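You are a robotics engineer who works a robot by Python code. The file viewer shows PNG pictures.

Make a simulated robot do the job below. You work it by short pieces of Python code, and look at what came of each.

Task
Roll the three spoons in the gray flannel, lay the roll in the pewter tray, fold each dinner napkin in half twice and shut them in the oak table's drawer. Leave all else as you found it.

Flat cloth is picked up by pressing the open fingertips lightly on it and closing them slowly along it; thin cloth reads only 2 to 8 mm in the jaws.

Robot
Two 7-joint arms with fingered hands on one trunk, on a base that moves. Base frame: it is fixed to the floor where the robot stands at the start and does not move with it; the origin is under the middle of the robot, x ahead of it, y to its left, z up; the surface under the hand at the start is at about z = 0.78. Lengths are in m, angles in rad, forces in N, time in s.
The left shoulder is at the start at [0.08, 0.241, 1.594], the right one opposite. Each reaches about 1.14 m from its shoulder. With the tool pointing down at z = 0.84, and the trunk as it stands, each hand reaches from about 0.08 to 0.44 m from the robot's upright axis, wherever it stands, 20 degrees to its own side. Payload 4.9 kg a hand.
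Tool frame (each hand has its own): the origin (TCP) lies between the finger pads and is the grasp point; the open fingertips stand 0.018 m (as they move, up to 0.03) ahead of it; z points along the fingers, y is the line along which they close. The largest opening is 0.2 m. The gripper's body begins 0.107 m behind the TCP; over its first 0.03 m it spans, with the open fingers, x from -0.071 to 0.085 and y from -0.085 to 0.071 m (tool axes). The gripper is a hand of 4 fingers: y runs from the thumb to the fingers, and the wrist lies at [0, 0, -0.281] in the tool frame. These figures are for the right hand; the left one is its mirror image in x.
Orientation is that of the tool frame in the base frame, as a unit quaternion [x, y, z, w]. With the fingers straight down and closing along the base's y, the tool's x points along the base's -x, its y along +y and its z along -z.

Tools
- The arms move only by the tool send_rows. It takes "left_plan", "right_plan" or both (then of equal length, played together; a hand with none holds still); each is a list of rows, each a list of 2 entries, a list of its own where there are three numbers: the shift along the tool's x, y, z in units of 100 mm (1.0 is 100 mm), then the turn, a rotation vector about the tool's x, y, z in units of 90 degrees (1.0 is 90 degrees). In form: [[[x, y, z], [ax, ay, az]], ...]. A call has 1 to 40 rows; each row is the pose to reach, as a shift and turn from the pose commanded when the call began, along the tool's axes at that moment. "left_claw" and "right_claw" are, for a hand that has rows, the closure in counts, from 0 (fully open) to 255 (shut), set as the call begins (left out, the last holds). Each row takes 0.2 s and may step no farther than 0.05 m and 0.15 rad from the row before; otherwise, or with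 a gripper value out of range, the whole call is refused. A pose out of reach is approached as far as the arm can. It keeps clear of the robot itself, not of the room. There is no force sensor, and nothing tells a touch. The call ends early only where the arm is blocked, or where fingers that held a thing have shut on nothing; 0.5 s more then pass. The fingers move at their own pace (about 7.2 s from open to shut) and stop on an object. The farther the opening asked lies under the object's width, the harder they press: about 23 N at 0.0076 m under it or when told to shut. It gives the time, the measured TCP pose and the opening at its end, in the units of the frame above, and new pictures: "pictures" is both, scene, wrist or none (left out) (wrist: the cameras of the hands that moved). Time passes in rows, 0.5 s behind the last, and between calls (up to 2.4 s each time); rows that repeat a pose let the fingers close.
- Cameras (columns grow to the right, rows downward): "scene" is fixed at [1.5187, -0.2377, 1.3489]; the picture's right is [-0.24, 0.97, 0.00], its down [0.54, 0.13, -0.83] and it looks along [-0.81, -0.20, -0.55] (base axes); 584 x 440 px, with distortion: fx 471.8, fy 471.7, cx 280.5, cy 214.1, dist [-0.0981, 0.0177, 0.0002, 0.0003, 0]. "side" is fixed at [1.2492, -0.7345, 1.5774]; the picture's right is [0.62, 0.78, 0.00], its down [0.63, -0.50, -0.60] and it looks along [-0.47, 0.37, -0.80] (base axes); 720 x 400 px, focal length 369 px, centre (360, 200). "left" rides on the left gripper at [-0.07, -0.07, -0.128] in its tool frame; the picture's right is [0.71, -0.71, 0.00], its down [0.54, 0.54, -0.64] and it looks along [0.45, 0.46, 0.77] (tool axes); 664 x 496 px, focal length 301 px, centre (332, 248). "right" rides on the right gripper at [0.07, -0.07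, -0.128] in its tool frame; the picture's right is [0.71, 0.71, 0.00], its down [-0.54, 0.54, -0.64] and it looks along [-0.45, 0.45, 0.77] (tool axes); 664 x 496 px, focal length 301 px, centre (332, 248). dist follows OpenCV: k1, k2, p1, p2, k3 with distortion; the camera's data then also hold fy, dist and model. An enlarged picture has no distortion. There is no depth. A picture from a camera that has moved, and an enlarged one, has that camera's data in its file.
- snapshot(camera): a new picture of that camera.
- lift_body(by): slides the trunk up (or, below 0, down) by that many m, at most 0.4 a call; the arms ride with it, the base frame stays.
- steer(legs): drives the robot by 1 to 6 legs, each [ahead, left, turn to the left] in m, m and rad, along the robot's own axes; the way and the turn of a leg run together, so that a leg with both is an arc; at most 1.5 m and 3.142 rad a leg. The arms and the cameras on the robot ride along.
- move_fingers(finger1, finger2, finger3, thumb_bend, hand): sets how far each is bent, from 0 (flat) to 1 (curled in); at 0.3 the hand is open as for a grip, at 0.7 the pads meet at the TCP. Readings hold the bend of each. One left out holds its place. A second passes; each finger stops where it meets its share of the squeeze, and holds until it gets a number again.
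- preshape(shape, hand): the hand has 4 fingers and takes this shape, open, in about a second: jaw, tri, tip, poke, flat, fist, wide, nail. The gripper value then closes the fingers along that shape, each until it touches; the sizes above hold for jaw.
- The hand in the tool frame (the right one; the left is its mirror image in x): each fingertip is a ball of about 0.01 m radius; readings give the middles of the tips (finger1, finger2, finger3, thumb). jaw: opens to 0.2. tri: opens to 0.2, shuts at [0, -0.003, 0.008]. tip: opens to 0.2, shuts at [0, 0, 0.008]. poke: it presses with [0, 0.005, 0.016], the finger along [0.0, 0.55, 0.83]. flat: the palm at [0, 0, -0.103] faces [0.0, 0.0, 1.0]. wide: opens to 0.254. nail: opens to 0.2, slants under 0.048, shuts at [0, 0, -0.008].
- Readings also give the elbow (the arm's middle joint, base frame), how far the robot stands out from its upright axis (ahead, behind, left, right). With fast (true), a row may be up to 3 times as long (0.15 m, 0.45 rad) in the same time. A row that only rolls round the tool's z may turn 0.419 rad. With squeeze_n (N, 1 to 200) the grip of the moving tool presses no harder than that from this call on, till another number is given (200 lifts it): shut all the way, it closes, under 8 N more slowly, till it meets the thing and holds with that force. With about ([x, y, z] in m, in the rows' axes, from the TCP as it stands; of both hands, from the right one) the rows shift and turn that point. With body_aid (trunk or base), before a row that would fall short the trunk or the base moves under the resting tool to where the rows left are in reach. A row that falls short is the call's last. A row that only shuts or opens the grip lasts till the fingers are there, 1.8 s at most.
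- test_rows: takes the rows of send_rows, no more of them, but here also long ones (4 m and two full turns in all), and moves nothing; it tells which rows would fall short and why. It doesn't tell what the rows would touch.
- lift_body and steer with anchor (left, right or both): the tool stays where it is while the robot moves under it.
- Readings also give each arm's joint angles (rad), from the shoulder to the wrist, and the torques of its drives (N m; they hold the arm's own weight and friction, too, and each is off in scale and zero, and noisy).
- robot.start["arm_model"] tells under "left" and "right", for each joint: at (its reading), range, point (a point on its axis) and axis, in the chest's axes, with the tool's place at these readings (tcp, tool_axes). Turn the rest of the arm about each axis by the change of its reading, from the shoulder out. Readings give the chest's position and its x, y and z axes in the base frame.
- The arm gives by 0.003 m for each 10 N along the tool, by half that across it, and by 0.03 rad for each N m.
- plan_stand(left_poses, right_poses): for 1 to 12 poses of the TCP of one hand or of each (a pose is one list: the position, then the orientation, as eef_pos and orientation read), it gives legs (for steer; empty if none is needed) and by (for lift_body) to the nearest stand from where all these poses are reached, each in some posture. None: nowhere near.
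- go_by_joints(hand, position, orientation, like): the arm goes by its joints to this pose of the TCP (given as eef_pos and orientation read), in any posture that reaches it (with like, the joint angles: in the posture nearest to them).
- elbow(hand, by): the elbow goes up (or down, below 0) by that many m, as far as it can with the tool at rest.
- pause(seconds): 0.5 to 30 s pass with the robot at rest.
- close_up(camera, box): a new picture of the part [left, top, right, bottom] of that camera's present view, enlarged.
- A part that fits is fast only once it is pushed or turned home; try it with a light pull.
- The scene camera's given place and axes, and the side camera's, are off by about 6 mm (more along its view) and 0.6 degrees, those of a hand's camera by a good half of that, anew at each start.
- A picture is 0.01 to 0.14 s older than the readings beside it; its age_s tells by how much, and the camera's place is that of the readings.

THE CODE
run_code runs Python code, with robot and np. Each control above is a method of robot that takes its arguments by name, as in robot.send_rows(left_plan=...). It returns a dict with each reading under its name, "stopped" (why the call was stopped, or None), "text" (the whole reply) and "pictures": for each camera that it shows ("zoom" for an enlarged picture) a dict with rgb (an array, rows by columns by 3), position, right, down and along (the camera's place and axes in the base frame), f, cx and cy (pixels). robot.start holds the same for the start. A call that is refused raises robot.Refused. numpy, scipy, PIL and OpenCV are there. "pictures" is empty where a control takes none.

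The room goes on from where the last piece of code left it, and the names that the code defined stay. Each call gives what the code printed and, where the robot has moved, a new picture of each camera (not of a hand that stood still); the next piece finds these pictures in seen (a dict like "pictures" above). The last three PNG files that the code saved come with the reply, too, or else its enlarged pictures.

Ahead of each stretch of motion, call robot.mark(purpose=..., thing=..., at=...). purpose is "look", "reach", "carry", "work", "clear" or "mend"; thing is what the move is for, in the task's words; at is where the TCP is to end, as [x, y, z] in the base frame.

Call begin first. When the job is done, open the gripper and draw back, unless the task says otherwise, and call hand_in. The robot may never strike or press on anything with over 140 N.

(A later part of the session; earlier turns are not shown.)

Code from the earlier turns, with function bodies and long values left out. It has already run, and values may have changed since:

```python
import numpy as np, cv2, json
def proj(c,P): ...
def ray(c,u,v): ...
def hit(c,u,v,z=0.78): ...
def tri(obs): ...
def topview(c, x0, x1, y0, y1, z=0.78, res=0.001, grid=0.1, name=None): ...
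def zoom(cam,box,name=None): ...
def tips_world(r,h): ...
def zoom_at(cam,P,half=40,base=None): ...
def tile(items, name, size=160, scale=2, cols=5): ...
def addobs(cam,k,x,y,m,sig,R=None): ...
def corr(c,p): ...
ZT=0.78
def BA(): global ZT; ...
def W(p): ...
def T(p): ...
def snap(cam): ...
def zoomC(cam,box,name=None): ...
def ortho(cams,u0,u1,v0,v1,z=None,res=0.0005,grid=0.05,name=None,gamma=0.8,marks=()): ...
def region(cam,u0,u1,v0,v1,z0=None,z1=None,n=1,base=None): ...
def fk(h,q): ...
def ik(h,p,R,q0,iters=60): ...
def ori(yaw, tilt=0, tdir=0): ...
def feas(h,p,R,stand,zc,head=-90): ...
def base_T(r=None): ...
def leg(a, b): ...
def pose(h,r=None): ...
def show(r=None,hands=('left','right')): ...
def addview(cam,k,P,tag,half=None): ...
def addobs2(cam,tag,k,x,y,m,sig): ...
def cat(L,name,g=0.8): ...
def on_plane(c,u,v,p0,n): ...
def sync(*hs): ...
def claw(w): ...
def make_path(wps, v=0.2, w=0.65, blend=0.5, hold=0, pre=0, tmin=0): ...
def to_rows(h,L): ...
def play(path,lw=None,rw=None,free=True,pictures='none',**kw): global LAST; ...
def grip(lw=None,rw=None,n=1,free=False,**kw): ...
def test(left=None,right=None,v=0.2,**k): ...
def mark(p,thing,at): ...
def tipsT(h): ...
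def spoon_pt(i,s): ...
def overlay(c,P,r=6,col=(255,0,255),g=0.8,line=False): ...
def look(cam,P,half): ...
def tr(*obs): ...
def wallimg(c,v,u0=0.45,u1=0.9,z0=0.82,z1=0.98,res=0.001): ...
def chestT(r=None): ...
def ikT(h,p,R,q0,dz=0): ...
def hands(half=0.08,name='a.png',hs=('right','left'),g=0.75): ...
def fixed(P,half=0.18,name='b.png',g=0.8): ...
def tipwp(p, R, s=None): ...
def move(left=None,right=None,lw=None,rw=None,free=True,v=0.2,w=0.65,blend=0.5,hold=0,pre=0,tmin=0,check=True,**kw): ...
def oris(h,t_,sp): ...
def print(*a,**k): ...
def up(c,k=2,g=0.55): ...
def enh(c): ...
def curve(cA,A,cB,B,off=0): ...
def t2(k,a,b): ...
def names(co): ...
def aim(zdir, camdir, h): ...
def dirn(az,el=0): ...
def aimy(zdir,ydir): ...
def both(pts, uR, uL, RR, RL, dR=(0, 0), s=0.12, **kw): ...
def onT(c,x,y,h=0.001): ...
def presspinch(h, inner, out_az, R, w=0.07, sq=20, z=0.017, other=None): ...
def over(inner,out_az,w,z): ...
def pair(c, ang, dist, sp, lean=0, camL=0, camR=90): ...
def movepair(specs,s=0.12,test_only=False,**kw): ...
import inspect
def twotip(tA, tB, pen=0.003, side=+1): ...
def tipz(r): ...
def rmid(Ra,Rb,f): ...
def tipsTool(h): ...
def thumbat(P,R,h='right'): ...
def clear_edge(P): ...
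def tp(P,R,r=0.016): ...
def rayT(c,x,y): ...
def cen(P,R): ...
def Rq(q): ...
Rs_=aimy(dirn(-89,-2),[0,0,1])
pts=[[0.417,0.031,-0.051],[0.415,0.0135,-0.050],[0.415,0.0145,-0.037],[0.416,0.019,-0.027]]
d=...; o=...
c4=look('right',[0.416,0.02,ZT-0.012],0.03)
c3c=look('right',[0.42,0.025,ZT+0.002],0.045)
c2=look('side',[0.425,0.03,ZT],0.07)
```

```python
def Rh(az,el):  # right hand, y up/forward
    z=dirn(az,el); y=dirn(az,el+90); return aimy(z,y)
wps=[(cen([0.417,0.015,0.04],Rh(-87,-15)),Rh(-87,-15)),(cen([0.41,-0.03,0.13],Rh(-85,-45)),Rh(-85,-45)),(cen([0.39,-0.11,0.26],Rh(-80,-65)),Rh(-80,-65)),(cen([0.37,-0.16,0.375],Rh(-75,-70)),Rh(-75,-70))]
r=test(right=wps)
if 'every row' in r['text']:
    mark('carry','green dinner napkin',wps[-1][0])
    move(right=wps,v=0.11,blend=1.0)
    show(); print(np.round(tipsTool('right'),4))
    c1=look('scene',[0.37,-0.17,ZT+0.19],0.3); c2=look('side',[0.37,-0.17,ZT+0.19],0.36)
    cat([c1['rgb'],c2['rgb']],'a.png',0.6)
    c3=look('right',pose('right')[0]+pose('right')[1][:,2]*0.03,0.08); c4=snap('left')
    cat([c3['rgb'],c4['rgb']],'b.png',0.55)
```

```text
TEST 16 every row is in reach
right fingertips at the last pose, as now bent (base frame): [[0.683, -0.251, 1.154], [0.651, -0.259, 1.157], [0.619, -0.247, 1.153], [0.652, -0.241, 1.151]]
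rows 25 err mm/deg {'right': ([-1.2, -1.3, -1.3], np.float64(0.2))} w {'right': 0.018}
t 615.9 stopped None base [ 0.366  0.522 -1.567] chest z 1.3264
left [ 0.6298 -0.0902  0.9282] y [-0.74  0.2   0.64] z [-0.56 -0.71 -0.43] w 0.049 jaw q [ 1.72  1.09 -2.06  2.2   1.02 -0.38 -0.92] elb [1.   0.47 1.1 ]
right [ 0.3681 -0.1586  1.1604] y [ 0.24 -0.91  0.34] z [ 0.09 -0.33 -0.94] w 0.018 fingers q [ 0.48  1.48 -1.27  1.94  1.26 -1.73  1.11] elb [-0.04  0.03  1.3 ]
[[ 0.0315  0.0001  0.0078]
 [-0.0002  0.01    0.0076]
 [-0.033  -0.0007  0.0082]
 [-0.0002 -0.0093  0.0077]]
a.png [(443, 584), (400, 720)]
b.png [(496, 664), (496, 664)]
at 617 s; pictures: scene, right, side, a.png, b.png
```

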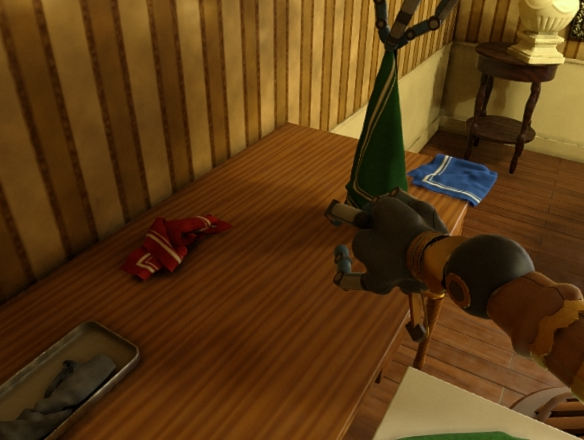

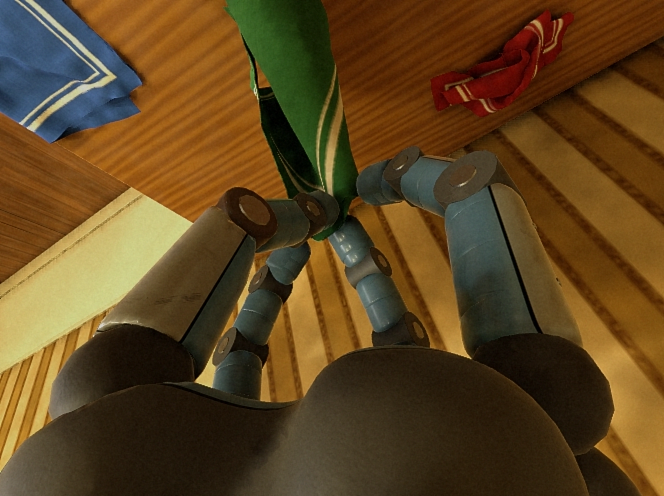

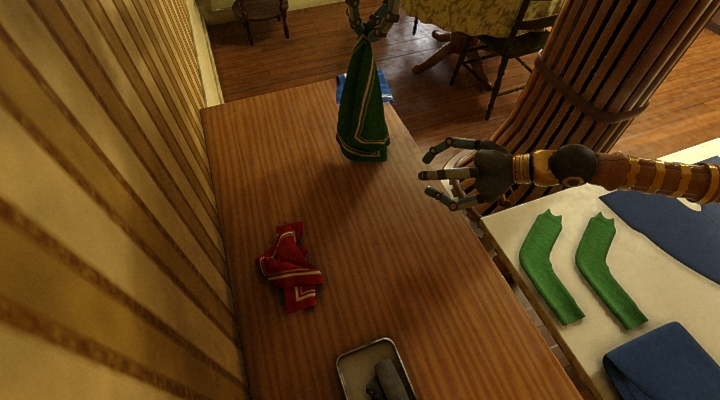

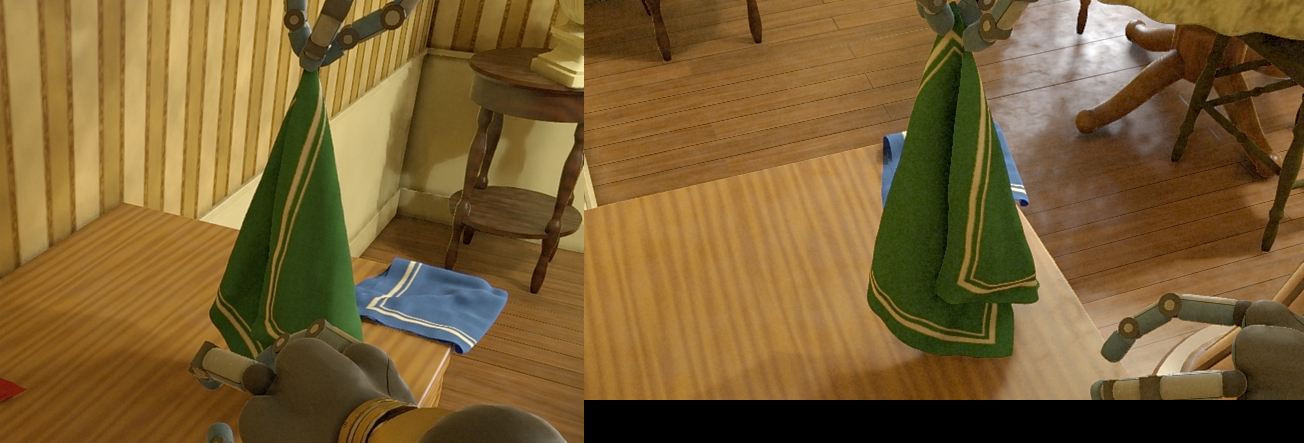

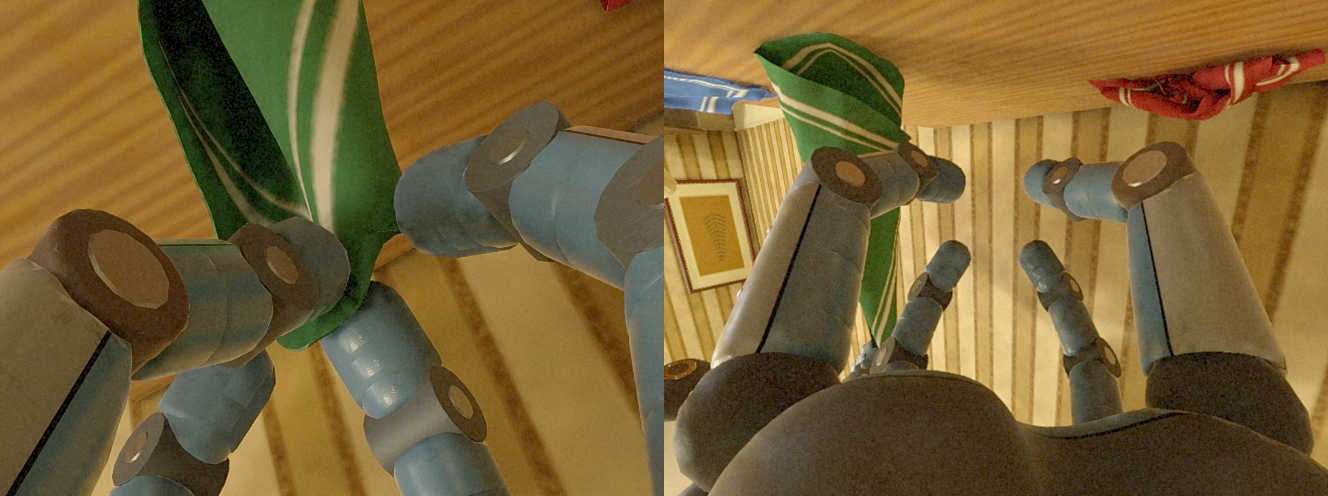

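```python
c1=look('scene',[0.41,-0.18,ZT+0.13],0.11); c2=look('side',[0.41,-0.18,ZT+0.12],0.14)
cat([c1['rgb'],c2['rgb']],'a.png',0.55)
c4=look('left',[0.41,-0.18,ZT+0.10],0.12); 
d1=look('scene',[0.37,-0.16,ZT+0.35],0.06); d2=look('side',[0.37,-0.16,ZT+0.35],0.07)
cat([c4['rgb']],'b.png',0.55)
cat([d1['rgb'],d2['rgb']],'c.png',0.55)
```

```text
a.png [(443, 584), (400, 720)]
b.png [(496, 664)]
c.png [(443, 584), (400, 720)]
at 619 s; pictures: a.png, b.png, c.png
```

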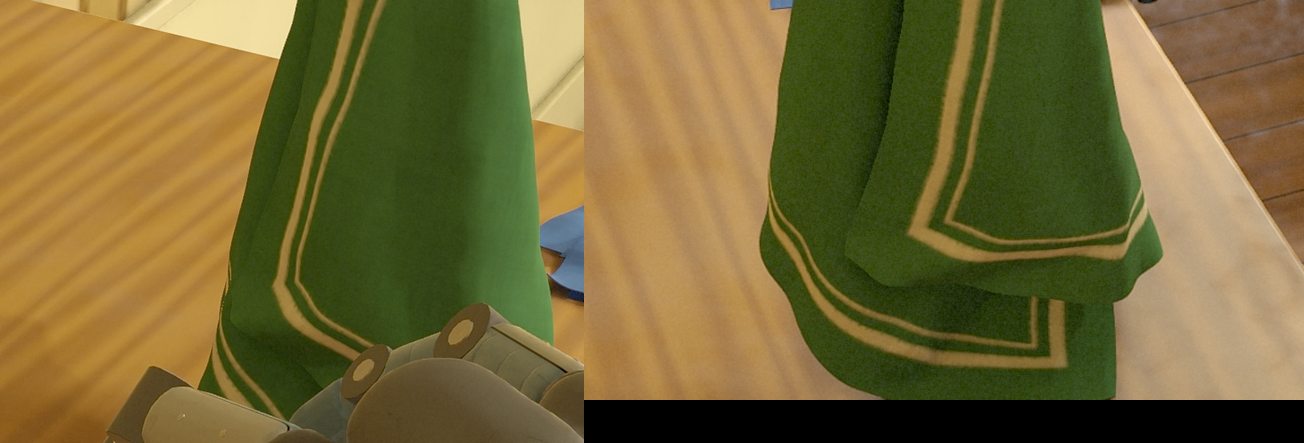

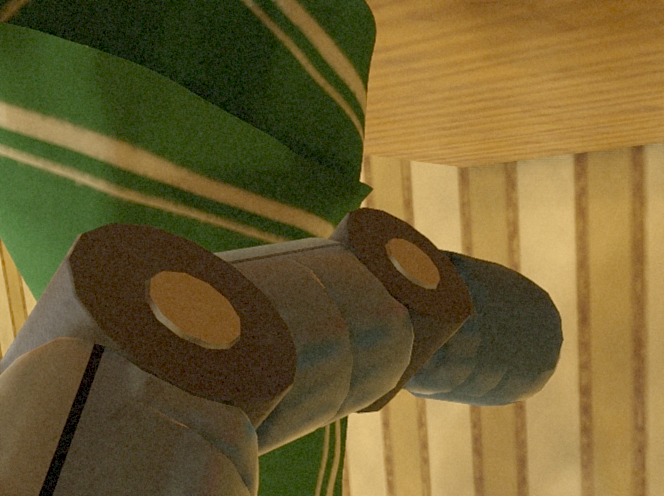

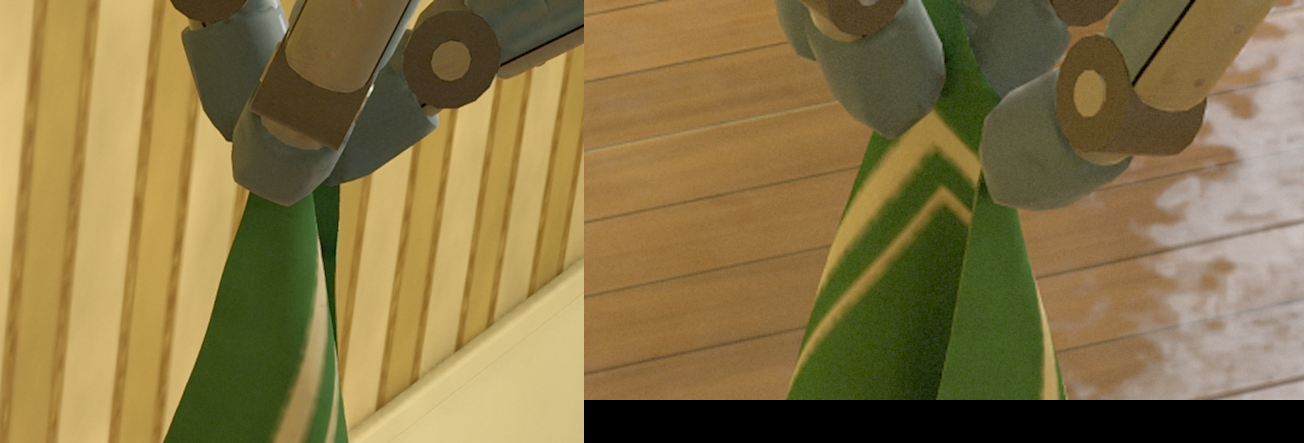

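```python
V_=tr((c1,273,287),(c2,907-584,234))
A_=tr((c2,845-584,250),(c4,374,189))
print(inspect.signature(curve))
s1=curve(c1,[(290,225),(308,150),(330,90),(352,5)],c2,[(915,225),(935,185),(947,150),(955,100),(962,50),(970,0)],584)
s2=curve(c1,[(300,325),(325,343),(350,355)],c2,[(915,238),(940,247),(980,256),(1030,253),(1075,252),(1120,250)],584)
print(pose('right')[0]-[0,0,ZT])
# lowest corner
tr((c2,1066-584,366),(c4,0,0)) if False else None
onT(c2,1115-584,397,0.0)
```

```text
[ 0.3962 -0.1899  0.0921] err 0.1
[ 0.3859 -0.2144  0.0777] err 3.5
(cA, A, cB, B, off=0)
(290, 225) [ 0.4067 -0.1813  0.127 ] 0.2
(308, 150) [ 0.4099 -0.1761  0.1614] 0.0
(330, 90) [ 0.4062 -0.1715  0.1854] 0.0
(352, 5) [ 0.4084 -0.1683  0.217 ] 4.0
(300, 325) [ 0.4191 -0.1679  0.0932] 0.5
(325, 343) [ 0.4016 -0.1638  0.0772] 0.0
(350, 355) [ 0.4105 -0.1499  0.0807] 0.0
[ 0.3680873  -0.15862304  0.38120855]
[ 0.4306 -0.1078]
at 619 s; pictures: none, as the robot has not moved
```

```python
mark('carry','green dinner napkin',[0.368,-0.159,ZT+0.50])
LAST=robot.lift_body(by=0.115); sync(); show()
c1=look('scene',[0.37,-0.17,ZT+0.2],0.22); c2=look('side',[0.37,-0.17,ZT+0.2],0.28)
cat([c1['rgb'],c2['rgb']],'a.png',0.6)
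c3=snap('right'); c4=snap('left')
cat([c3['rgb'],c4['rgb']],'b.png',0.5)
```

```text
t 620.5 stopped None base [ 0.366  0.522 -1.567] chest z 1.4382
left [ 0.6308 -0.0906  1.0424] y [-0.74  0.2   0.64] z [-0.56 -0.71 -0.43] w 0.049 jaw q [ 1.72  1.09 -2.05  2.2   1.02 -0.38 -0.92] elb [1.   0.47 1.22]
right [ 0.3682 -0.1594  1.2748] y [ 0.24 -0.91  0.34] z [ 0.09 -0.33 -0.94] w 0.018 fingers q [ 0.48  1.49 -1.27  1.94  1.28 -1.73  1.12] elb [-0.04  0.03  1.42]
a.png [(443, 584), (400, 720)]
b.png [(496, 664), (496, 664)]
at 621 s; pictures: scene, right, left, side, a.png, b.png
```

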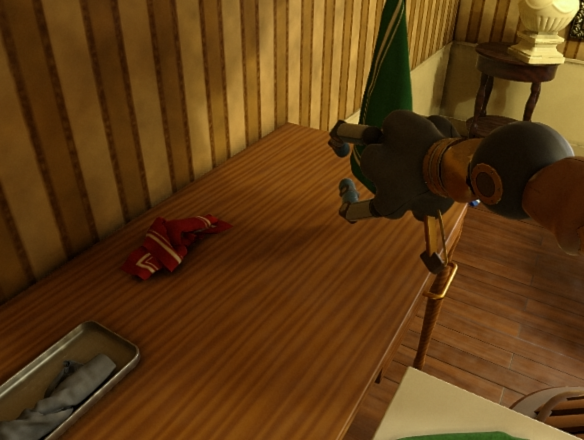

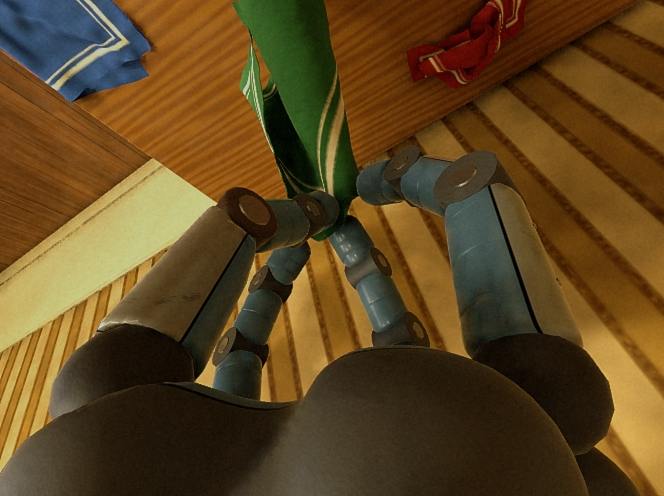

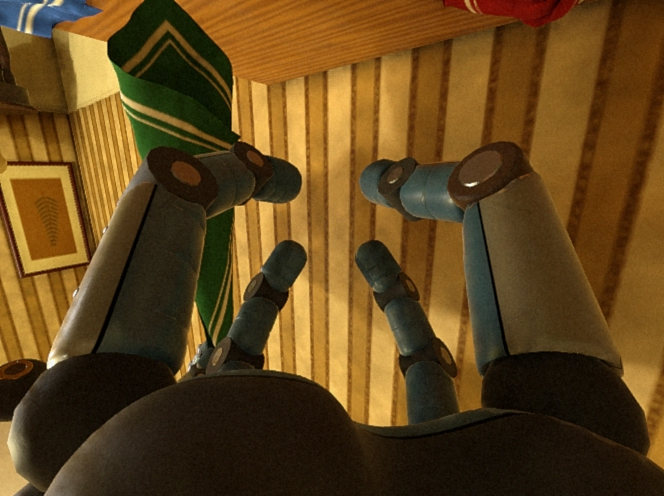

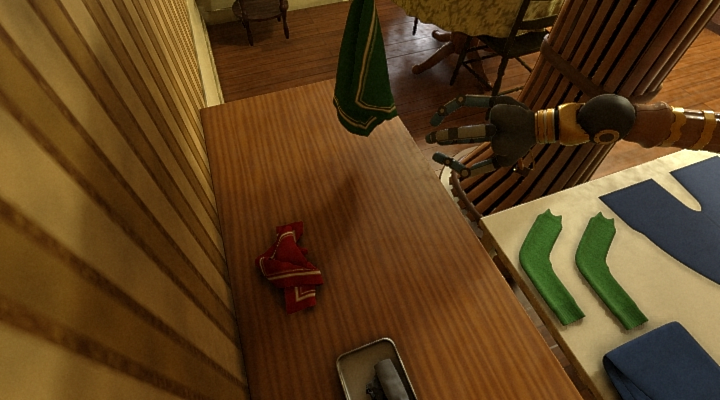

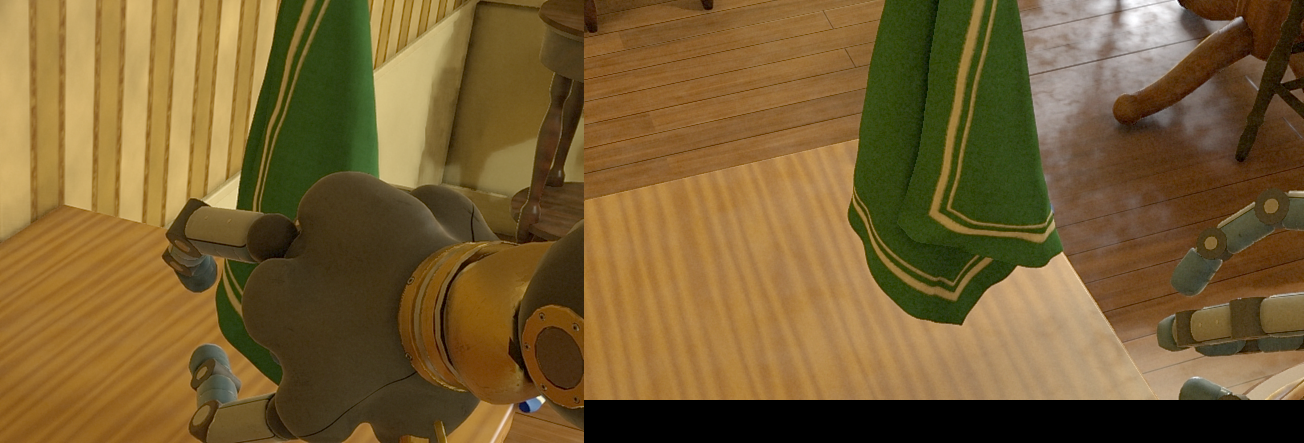

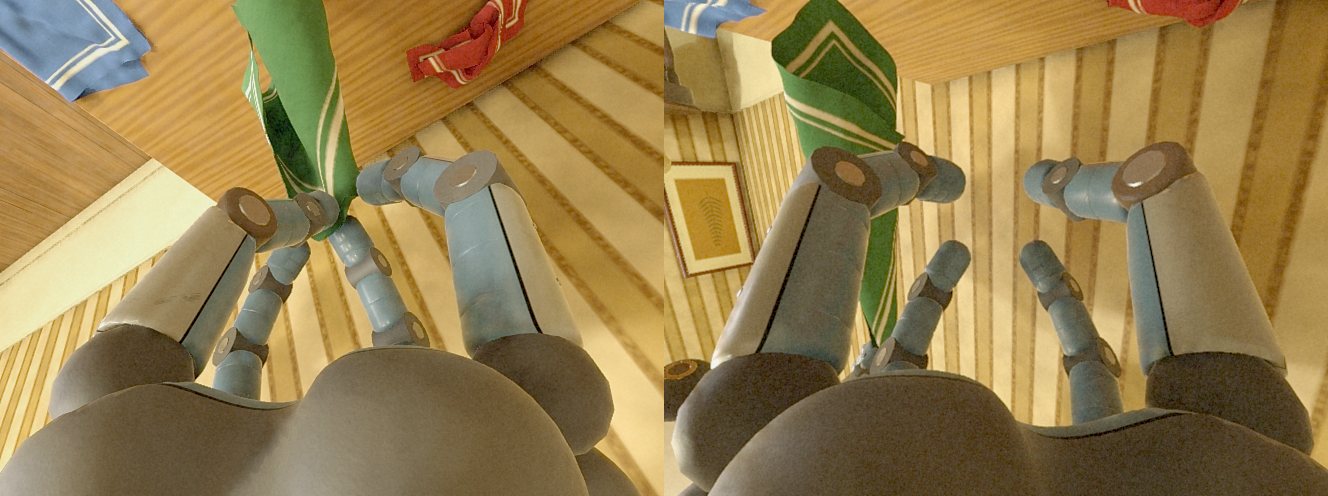

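```python
c2=look('side',[0.37,-0.17,ZT+0.15],0.16); c4=look('left',[0.37,-0.17,ZT+0.14],0.16); c3=look('right',[0.33,-0.14,ZT+0.2],0.1)
cat([c2['rgb'],c4['rgb']],'a.png',0.5); cat([c3['rgb']],'b.png',0.5)
```

```text
a.png [(400, 720), (496, 664)]
b.png [(496, 664)]
at 623 s; pictures: a.png, b.png
```

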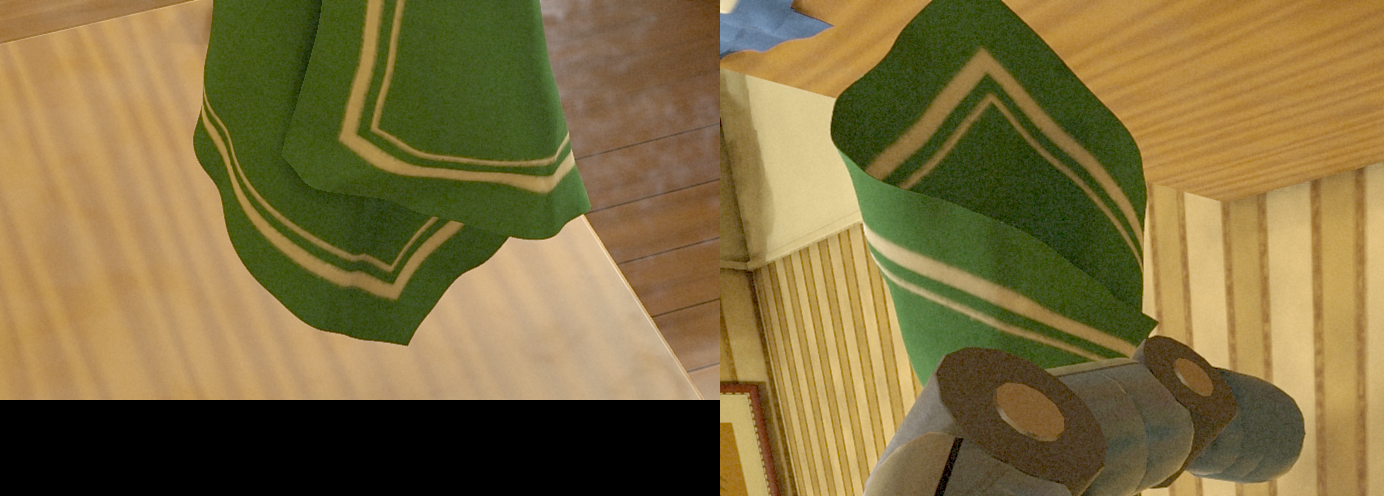

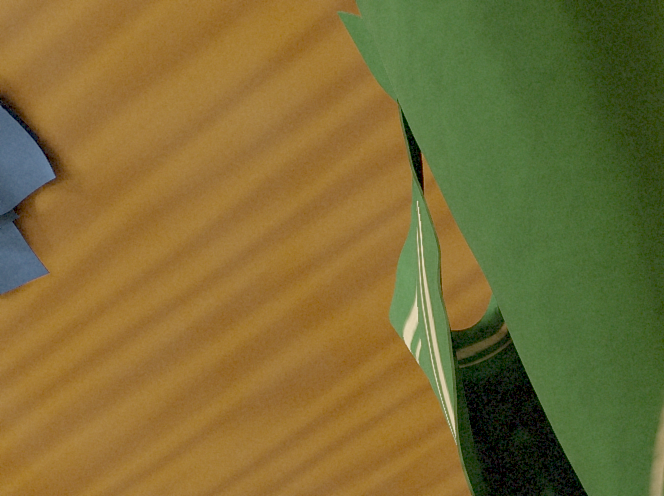

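```python
A_=tr((c2,283,155),(c4,1158-720,322))
B_=tr((c2,396,298),(c4,982-720,47))
print('layer1 stripe'); s=curve(c2,[(345,140),(400,167),(470,174),(545,186)],c4,[(1140,360),(1100,340),(1000,300),(930,270),(870,240)],720)
print('layer2 stripe -v'); s=curve(c2,[(350,280),(300,255),(250,205),(225,150),(205,105)],c4,[(985,55),(1030,115),(1085,165),(1125,215),(1142,245)],720)
print('layer2 stripe +v'); s=curve(c2,[(420,255),(455,228)],c4,[(975,60),(930,110),(900,150),(870,178)],720)
p,R=pose('right'); pin=p+R[:,2]*0.008
for (x,y) in [(398,100),(418,200),(390,318),(340,13),(465,330)]:
    o,d=rayT(c3,x,y); b=(o-pin)@d
    print((x,y),[np.round(o+d*(-b+np.sqrt(b*b-((o-pin)@(o-pin)-L*L)))-[0,0,ZT],3).tolist() for L in (0.29,0.315,0.35)])
```

```text
[ 0.3848 -0.2116  0.1937] err 4.1
[ 0.3623 -0.1491  0.0792] err 0.1
layer1 stripe
(345, 140) [ 0.3956 -0.1863  0.2077] 0.1
(400, 167) [ 0.4242 -0.1729  0.2119] 0.0
(470, 174) [ 0.4269 -0.1428  0.2019] 0.1
(545, 186) [ 0.4392 -0.114   0.1968] 0.0
layer2 stripe -v
(350, 280) [ 0.3412 -0.1646  0.0775] 0.0
(300, 255) [ 0.3726 -0.1998  0.1301] 0.0
(250, 205) [ 0.3632 -0.2205  0.1522] 4.1
(225, 150) [ 0.3421 -0.2274  0.1559] 14.0
(205, 105) [ 0.3255 -0.233   0.1594] 22.2
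layer2 stripe +v
(420, 255) [ 0.3572 -0.1353  0.0978] 0.2
(455, 228) [ 0.363  -0.1207  0.1142] 0.0
(398, 100) [[0.348, -0.148, 0.199], [0.345, -0.155, 0.174], [0.339, -0.165, 0.139]]
(418, 200) [[0.335, -0.172, 0.2], [0.331, -0.18, 0.176], [0.325, -0.192, 0.142]]
(390, 318) [[0.305, -0.192, 0.207], [0.299, -0.202, 0.183], [0.29, -0.215, 0.151]]
(340, 13) [[0.349, -0.122, 0.202], [0.345, -0.128, 0.176], [0.34, -0.136, 0.14]]
(465, 330) [[0.323, -0.21, 0.206], [0.318, -0.221, 0.183], [0.311, -0.235, 0.151]]
at 623 s; pictures: none, as the robot has not moved
```

```python
p,R=pose('right'); pin=p+R[:,2]*0.008
Rr1=aimy(dirn(-45,-68),dirn(35,0))
rw_=[(cen([0.365,-0.165,0.515],rmid(R,Rr1,0.5)),rmid(R,Rr1,0.5)),(cen([0.365,-0.165,0.545],Rr1),Rr1)]
pL,RL_=pose('left')
Rl1=aim(dirn(-160,20),[0,0,-1],'left')
lw_=[(np.array([0.60,-0.10,ZT+0.255]),rmid(RL_,Rl1,0.5)),(np.array([0.55,-0.10,ZT+0.235]),Rl1)]
r=test(left=lw_,right=rw_)
qR=np.array(LAST['right_joint angles']); qL=np.array(LAST['left_joint angles'])
print(ikT('right',rw_[-1][0],Rr1,qR)); print(ikT('left',lw_[-1][0],Rl1,qL))
print(ikT('left',np.array([0.42,-0.13,ZT+0.255]),aim(dirn(-160,32),[0,0,-1],'left'),qL))
print(ikT('left',np.array([0.42,-0.13,ZT+0.255]),aim(dirn(-175,32),[0,0,-1],'left'),qL))
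```

```text
TEST 18 every row is in reach
left fingertips at the last pose, as now bent (base frame): [[0.826, -0.224, 0.995], [0.842, -0.223, 1.041], [0.844, -0.273, 1.041], [0.827, -0.273, 0.995]]
right fingertips at the last pose, as now bent (base frame): [[0.638, -0.222, 1.314], [0.656, -0.247, 1.326], [0.655, -0.28, 1.337], [0.638, -0.253, 1.325]]
(array([ 0.58499115,  1.60396324, -1.2484617 ,  1.87901635,  1.51133346,
       -1.53175063, -0.89533862]), np.float64(4.135044882444715e-05), array([-0.08298841,  0.04758466,  1.46688376]))
(array([ 1.10453125,  1.10803552, -2.31818053,  1.38742245,  0.53104915,
        1.21501059, -0.34679986]), np.float64(0.0003726881225912569), array([0.94394573, 0.24454217, 1.21241364]))
(array([ 0.81545474,  0.97976236, -2.22230925,  1.27422107,  0.72182396,
        1.30160847, -0.49868108]), np.float64(0.00017771344202794083), array([0.84917901, 0.17657045, 1.16735444]))
(array([ 1.3287193 ,  0.86613983, -2.053     ,  2.11234687,  1.323     ,
       -0.0917533 , -1.23642698]), np.float64(0.2480962642023518), array([0.92072751, 0.33152339, 1.13297927]))
at 623 s; pictures: scene, side
```

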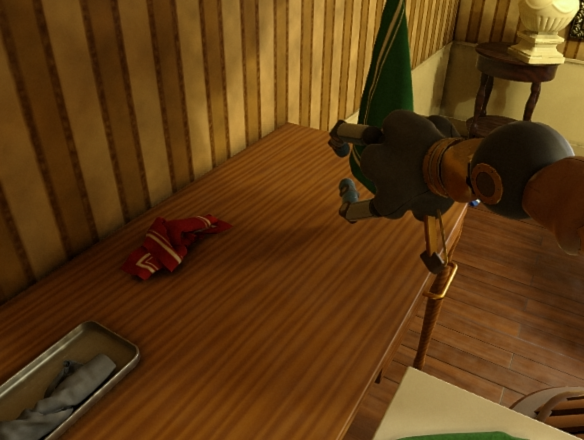

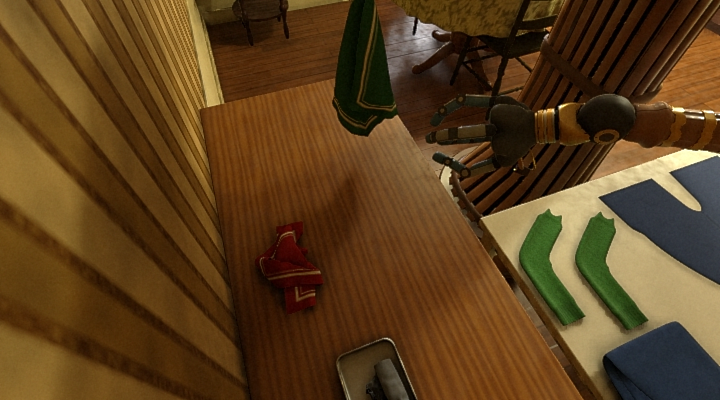

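```python
def simq(h,wps,n=8,every=4):
    q=np.array(LAST[h+'_joint angles']); p0,R0_=pose(h); k=0
    for w_ in wps:
        p1,R1_=w_[0],w_[1]
        for f in np.linspace(0,1,n+1)[1:]:
            q,e,el=ikT(h,p0+(p1-p0)*f,rmid(R0_,R1_,f),q); k+=1
            if k%every==0 or e>0.003: print(np.round(q,2),round(float(e),4),np.round(el,2))
        p0,R0_=p1,R1_
simq('left',lw_)
print()
def Ll(az,el): return aim(dirn(az,el),[0,0,-1],'left')
lw2=[(np.array([0.60,-0.10,ZT+0.265]),Ll(-123,-3)),(np.array([0.57,-0.09,ZT+0.26]),Ll(-132,20)),(np.array([0.54,-0.10,ZT+0.235]),Ll(-158,24))]
simq('left',lw2)
```

```text
[ 1.37  1.47 -2.35  2.03  1.2   0.37 -0.87] 0.0004 [1.04 0.33 1.36]
[ 1.22  1.45 -2.46  1.84  0.99  0.75 -0.65] 0.0 [1.02 0.27 1.35]
[ 1.11  1.34 -2.48  1.63  0.85  1.03 -0.55] 0.0 [0.98 0.23 1.3 ]
[ 0.99  1.2  -2.45  1.39  0.74  1.31 -0.47] 0.0001 [0.94 0.2  1.25]

[ 1.77  1.   -2.14  2.15  0.99 -0.16 -1.  ] 0.0001 [0.98 0.48 1.18]
[ 1.76  0.95 -2.24  2.08  0.96  0.11 -1.04] 0.0001 [0.96 0.48 1.16]
[ 1.59  1.03 -2.33  1.93  0.88  0.53 -0.91] 0.0001 [0.98 0.42 1.18]
[ 1.47  0.99 -2.35  1.75  0.76  0.85 -0.8 ] 0.0 [0.96 0.38 1.17]
[ 1.27  1.05 -2.34  1.58  0.67  1.05 -0.59] 0.0 [0.96 0.31 1.19]
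[ 1.08  1.07 -2.33  1.37  0.59  1.26 -0.41] 0.0001 [0.93 0.24 1.2 ]
at 623 s; pictures: none, as the robot has not moved
```

```python
p,R=pose('right')
rw_=[(cen([0.368,-0.163,0.488+0.057*f],rmid(R,Rr1,f)),rmid(R,Rr1,f)) for f in (0.33,0.67,1.0)]
mark('reach','green dinner napkin',lw2[-1][0])
move(left=lw2,right=rw_,tmin=5.0,blend=1.0)
show()
c2=look('side',[0.37,-0.17,ZT+0.22],0.2); c4=look('left',[0.39,-0.16,ZT+0.22],0.16); c1=look('scene',[0.37,-0.17,ZT+0.25],0.2)
cat([c2['rgb'],c4['rgb']],'a.png',0.5); cat([c1['rgb'],snap('right')['rgb']],'b.png',0.5)
```

```text
rows 25 err mm/deg {'left': ([-0.4, -0.0, 0.9], np.float64(0.4)), 'right': ([-0.2, 0.9, 1.2], np.float64(0.3))} w {'left': 0.049, 'right': 0.018}
t 629.0 stopped None base [ 0.366  0.522 -1.567] chest z 1.4381
left [ 0.5396 -0.1     1.0151] y [-0.    0.76  0.65] z [-0.84 -0.35  0.41] w 0.049 jaw q [ 1.12  1.05 -2.3   1.39  0.54  1.23 -0.39] elb [0.93 0.25 1.19]
right [ 0.3657 -0.1599  1.3328] y [0.8  0.59 0.07] z [ 0.27 -0.26 -0.93] w 0.018 fingers q [ 0.58  1.59 -1.22  1.9   1.5  -1.56 -0.87] elb [-0.08  0.04  1.46]
a.png [(400, 720), (496, 664)]
b.png [(443, 584), (496, 664)]
at 630 s; pictures: scene, right, left, side, a.png, b.png
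```

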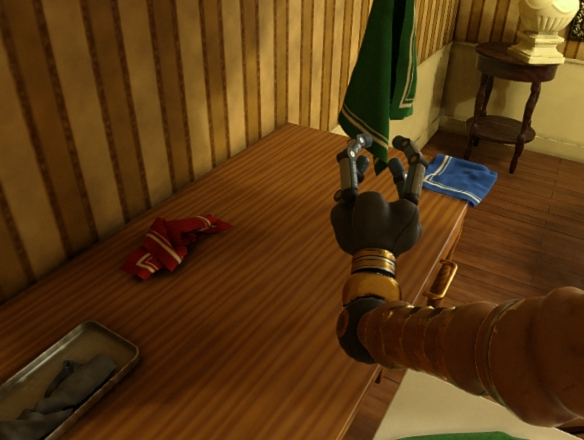

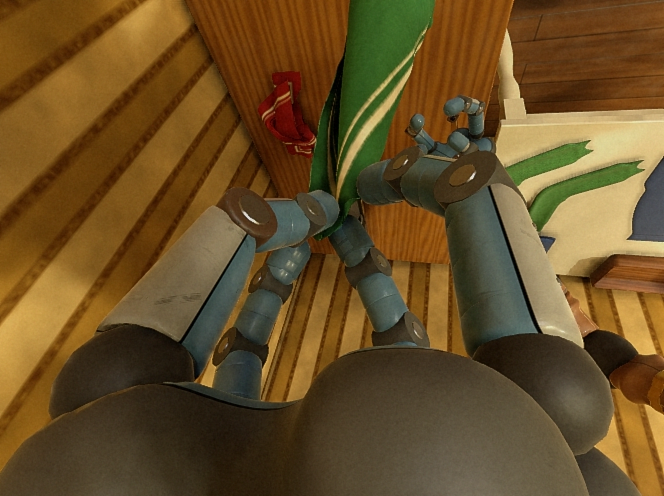

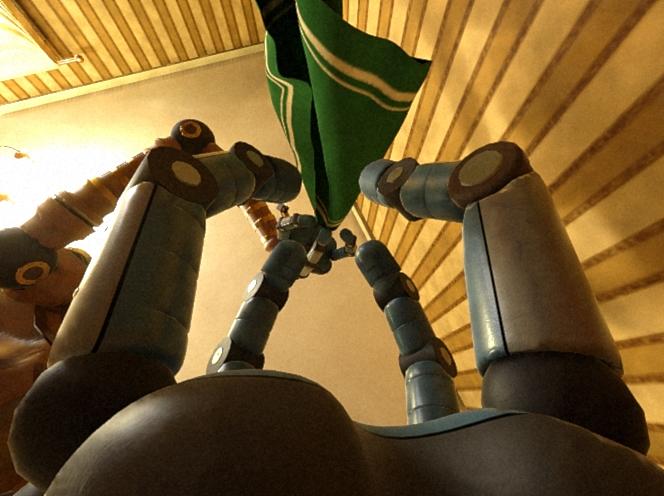

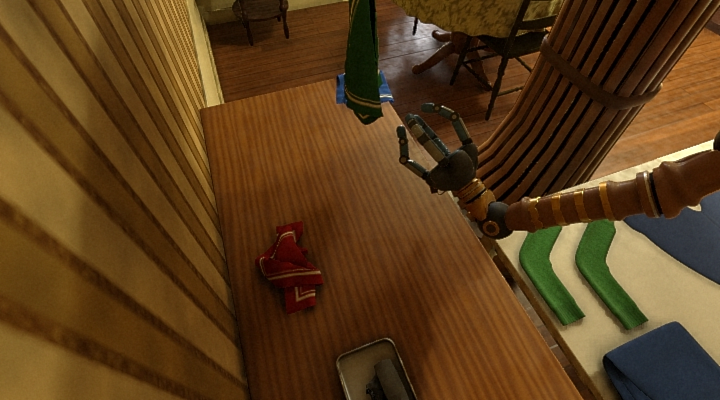

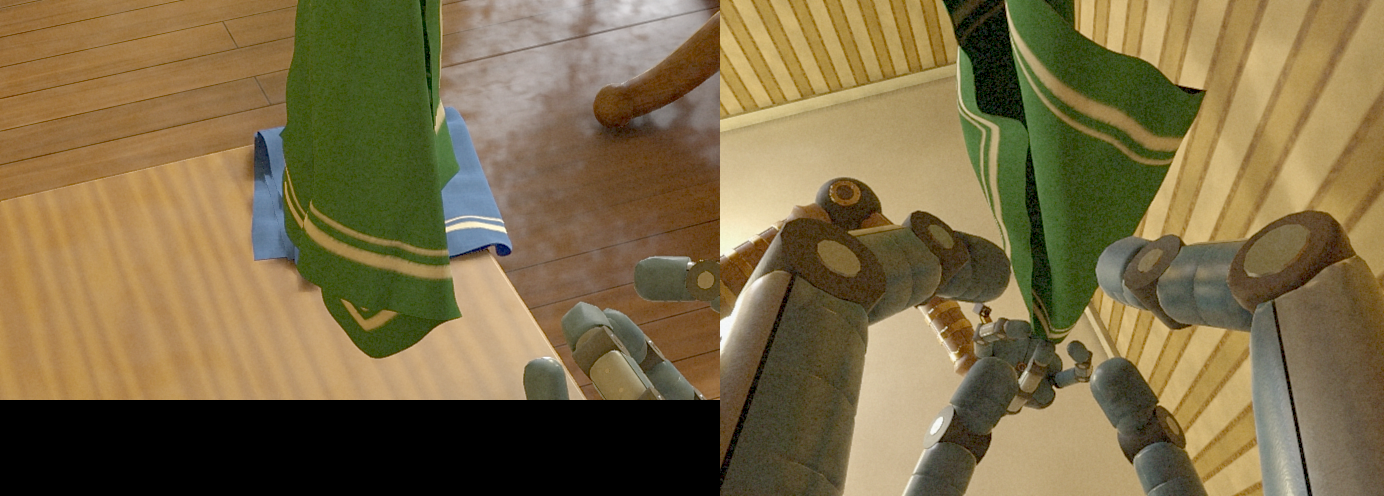

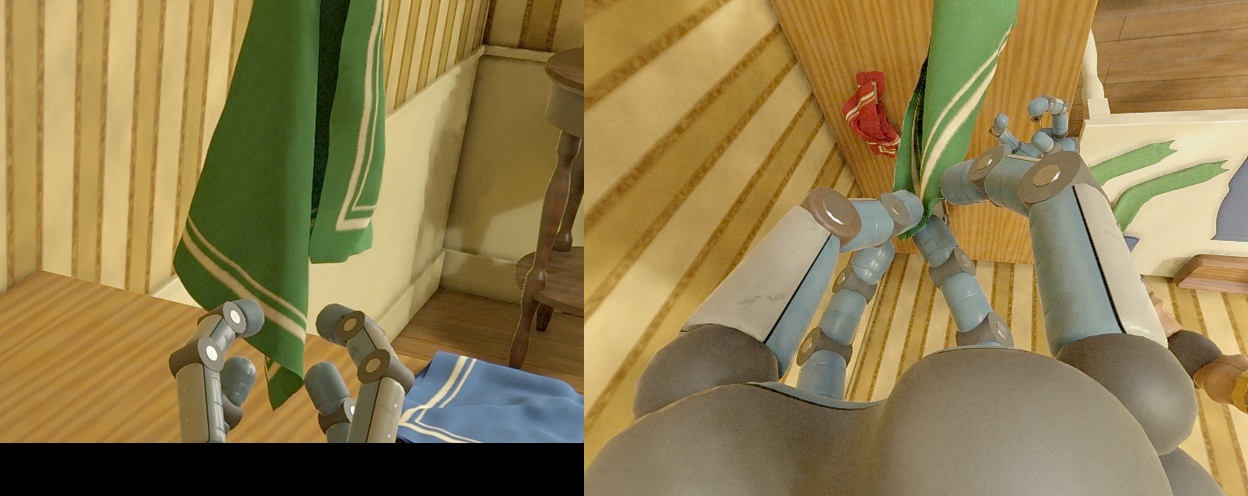

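```python
P_=[0.385,-0.125,ZT+0.26]
c1=look('scene',P_,0.09); c4=look('left',P_,0.08); c2=look('side',P_,0.12)
cat([c1['rgb'],c4['rgb']],'a.png',0.45); cat([c2['rgb']],'b.png',0.5)
```

```text
a.png [(443, 584), (496, 664)]
b.png [(400, 720)]
at 630 s; pictures: a.png, b.png
```

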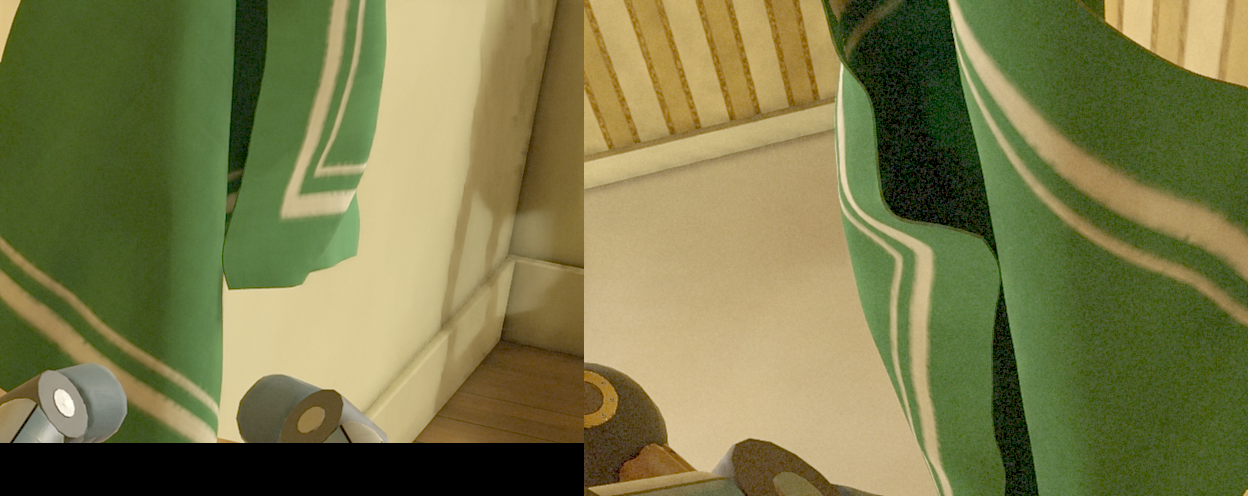

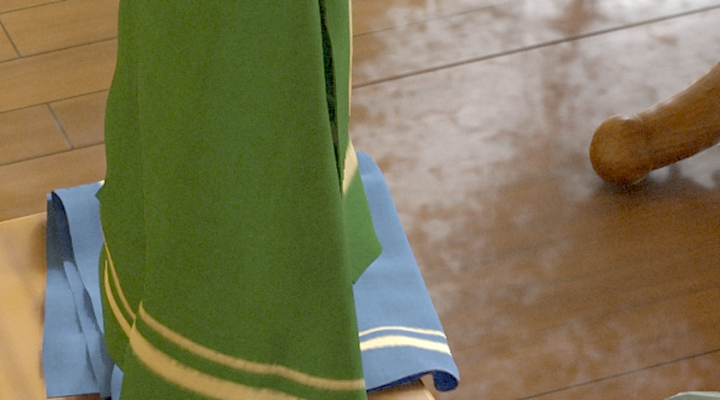

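```python
V_=tr((c1,280,218),(c4,935-584,249))
A_=tr((c1,229,288),(c4,985-584,240))
print('bottom hem'); s=curve(c1,[(270,288),(302,285),(330,268),(357,256)],c4,[(985,240),(940,226),(895,216),(880,190),(876,120),(865,90),(840,60),(825,0)],584)
print('side stripe'); s=curve(c1,[(297,180),(316,120),(332,60),(340,5)],c4,[(925,255),(921,320),(925,400),(935,460),(950,495)],584)
print('side hem'); s=curve(c1,[(224,255),(238,190),(252,120),(264,50)],c4,[(990,245),(1000,280),(993,350),(995,430),(1005,495)],584)
print('layer2 stripe'); s=curve(c1,[(5,300),(60,345),(130,395),(200,432)],c4,[(1247,255),(1180,212),(1100,175),(1040,125),(985,60),(955,15)],584)
```

```text
[ 0.3846 -0.1291  0.2612] err 0.6
[ 0.4086 -0.1345  0.2447] err 0.5
bottom hem
(270, 288) [ 0.3991 -0.1238  0.2437] 0.1
(302, 285) [ 0.3689 -0.123   0.2346] 0.0
(330, 268) [ 0.3407 -0.1229  0.2311] 0.0
(357, 256) [ 0.328  -0.1216  0.2321] 3.3
side stripe
(297, 180) [ 0.4218 -0.1132  0.2879] 0.0
(316, 120) [ 0.393  -0.1192  0.297 ] 0.2
(332, 60) [ 0.3777 -0.1221  0.3111] 0.7
(340, 5) [ 0.364  -0.1257  0.3239] 0.1
side hem
(224, 255) [ 0.4132 -0.1355  0.2569] 0.0
(238, 190) [ 0.4378 -0.1256  0.2873] 0.0
(252, 120) [ 0.4027 -0.1358  0.2968] 0.0
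(264, 50) [ 0.3918 -0.1387  0.3151] 0.1
layer2 stripe
(5, 300) [ 0.4414 -0.1891  0.2409] 6.0
(60, 345) [ 0.4472 -0.1732  0.2306] 0.1
(130, 395) [ 0.4404 -0.1506  0.2164] 0.2
(200, 432) [ 0.4213 -0.1329  0.2005] 0.1
at 630 s; pictures: none, as the robot has not moved
```

```python
Rl2=aimy(dirn(-108,35),[0,1,0]); print(np.round(Rl2,2))
def th(P,R,r=0.04): return np.array([P[0],P[1],ZT+P[2]])-R@np.array([0,-r,0.008])
pL,RL_=pose('left')
wps=[(th([0.44,-0.085,0.19],rmid(RL_,Rl2,0.7)),rmid(RL_,Rl2,0.7)),(th([0.39,-0.112,0.195],Rl2),Rl2,0.1)]
r=test(left=wps); simq('left',wps)
print(np.round(wps[-1][0]-Rl2[:,2]*0.281-[0,0,ZT],3), np.round(wps[-1][0]+Rl2@[-0.07,-0.07,-0.128]-[0,0,ZT],3))
```

```text
[[ 0.91 -0.31 -0.25]
 [ 0.    0.63 -0.78]
 [ 0.4   0.71  0.57]]
TEST 10 every row is in reach
left fingertips at the last pose, as now bent (base frame): [[0.653, -0.17, 0.988], [0.68, -0.157, 1.028], [0.714, -0.191, 1.017], [0.687, -0.205, 0.978]]
[ 1.27  0.84 -2.32  1.52  0.62  1.08 -0.64] 0.0 [0.9  0.32 1.12]
[ 1.45  0.59 -2.41  1.56  0.68  1.04 -0.9 ] 0.0 [0.83 0.39 1.05]
[ 1.47  0.46 -2.39  1.53  0.71  1.03 -0.99] 0.0002 [0.78 0.4  1.02]
[ 1.48  0.32 -2.35  1.48  0.71  1.04 -1.08] 0.0003 [0.72 0.4  1.  ]
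[0.451 0.138 0.058] [ 0.37  -0.025  0.067]
at 630 s; pictures: scene, side
```

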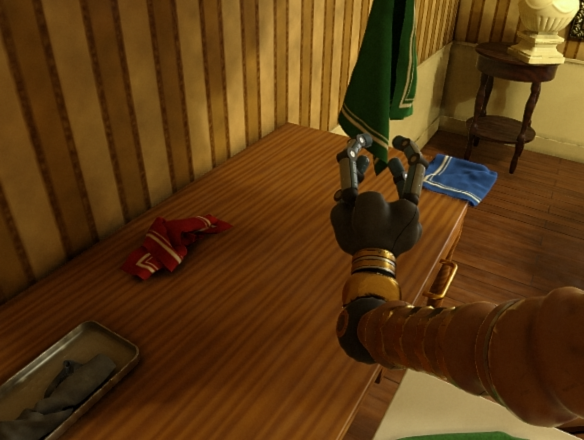

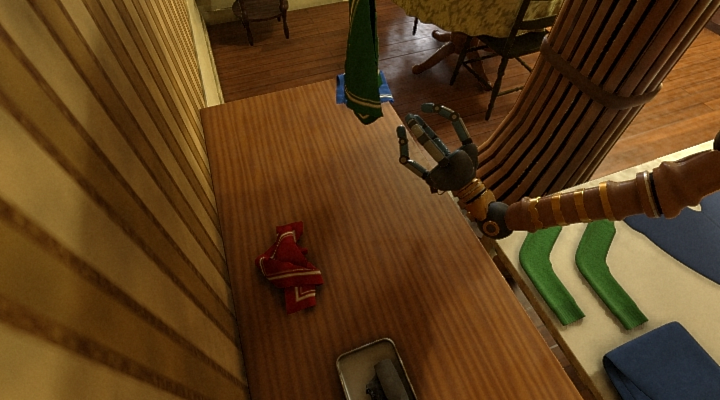

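```python
mark('reach','green dinner napkin',th([0.383,-0.138,0.246],Rl2))
move(left=wps,lw=0.06,v=0.15)
print(np.round(tipsT('left')-[0,0,ZT],4))
P_=[0.385,-0.13,ZT+0.24]
c1=look('scene',P_,0.09); c5=look('left',P_,0.09); c2=look('side',P_,0.12)
cat([c1['rgb'],c5['rgb']],'a.png',0.45); cat([c2['rgb']],'b.png',0.5)
```

```text
rows 10 err mm/deg {'left': ([0.3, 0.5, 0.1], np.float64(0.5))} w {'left': 0.0586}
[[ 0.3403 -0.0869  0.2076]
 [ 0.3651 -0.0614  0.2528]
 [ 0.4135 -0.0861  0.2397]
 [ 0.3899 -0.1119  0.195 ]]
a.png [(443, 584), (496, 664)]
b.png [(400, 720)]
at 633 s; pictures: scene, left, side, a.png, b.png
```

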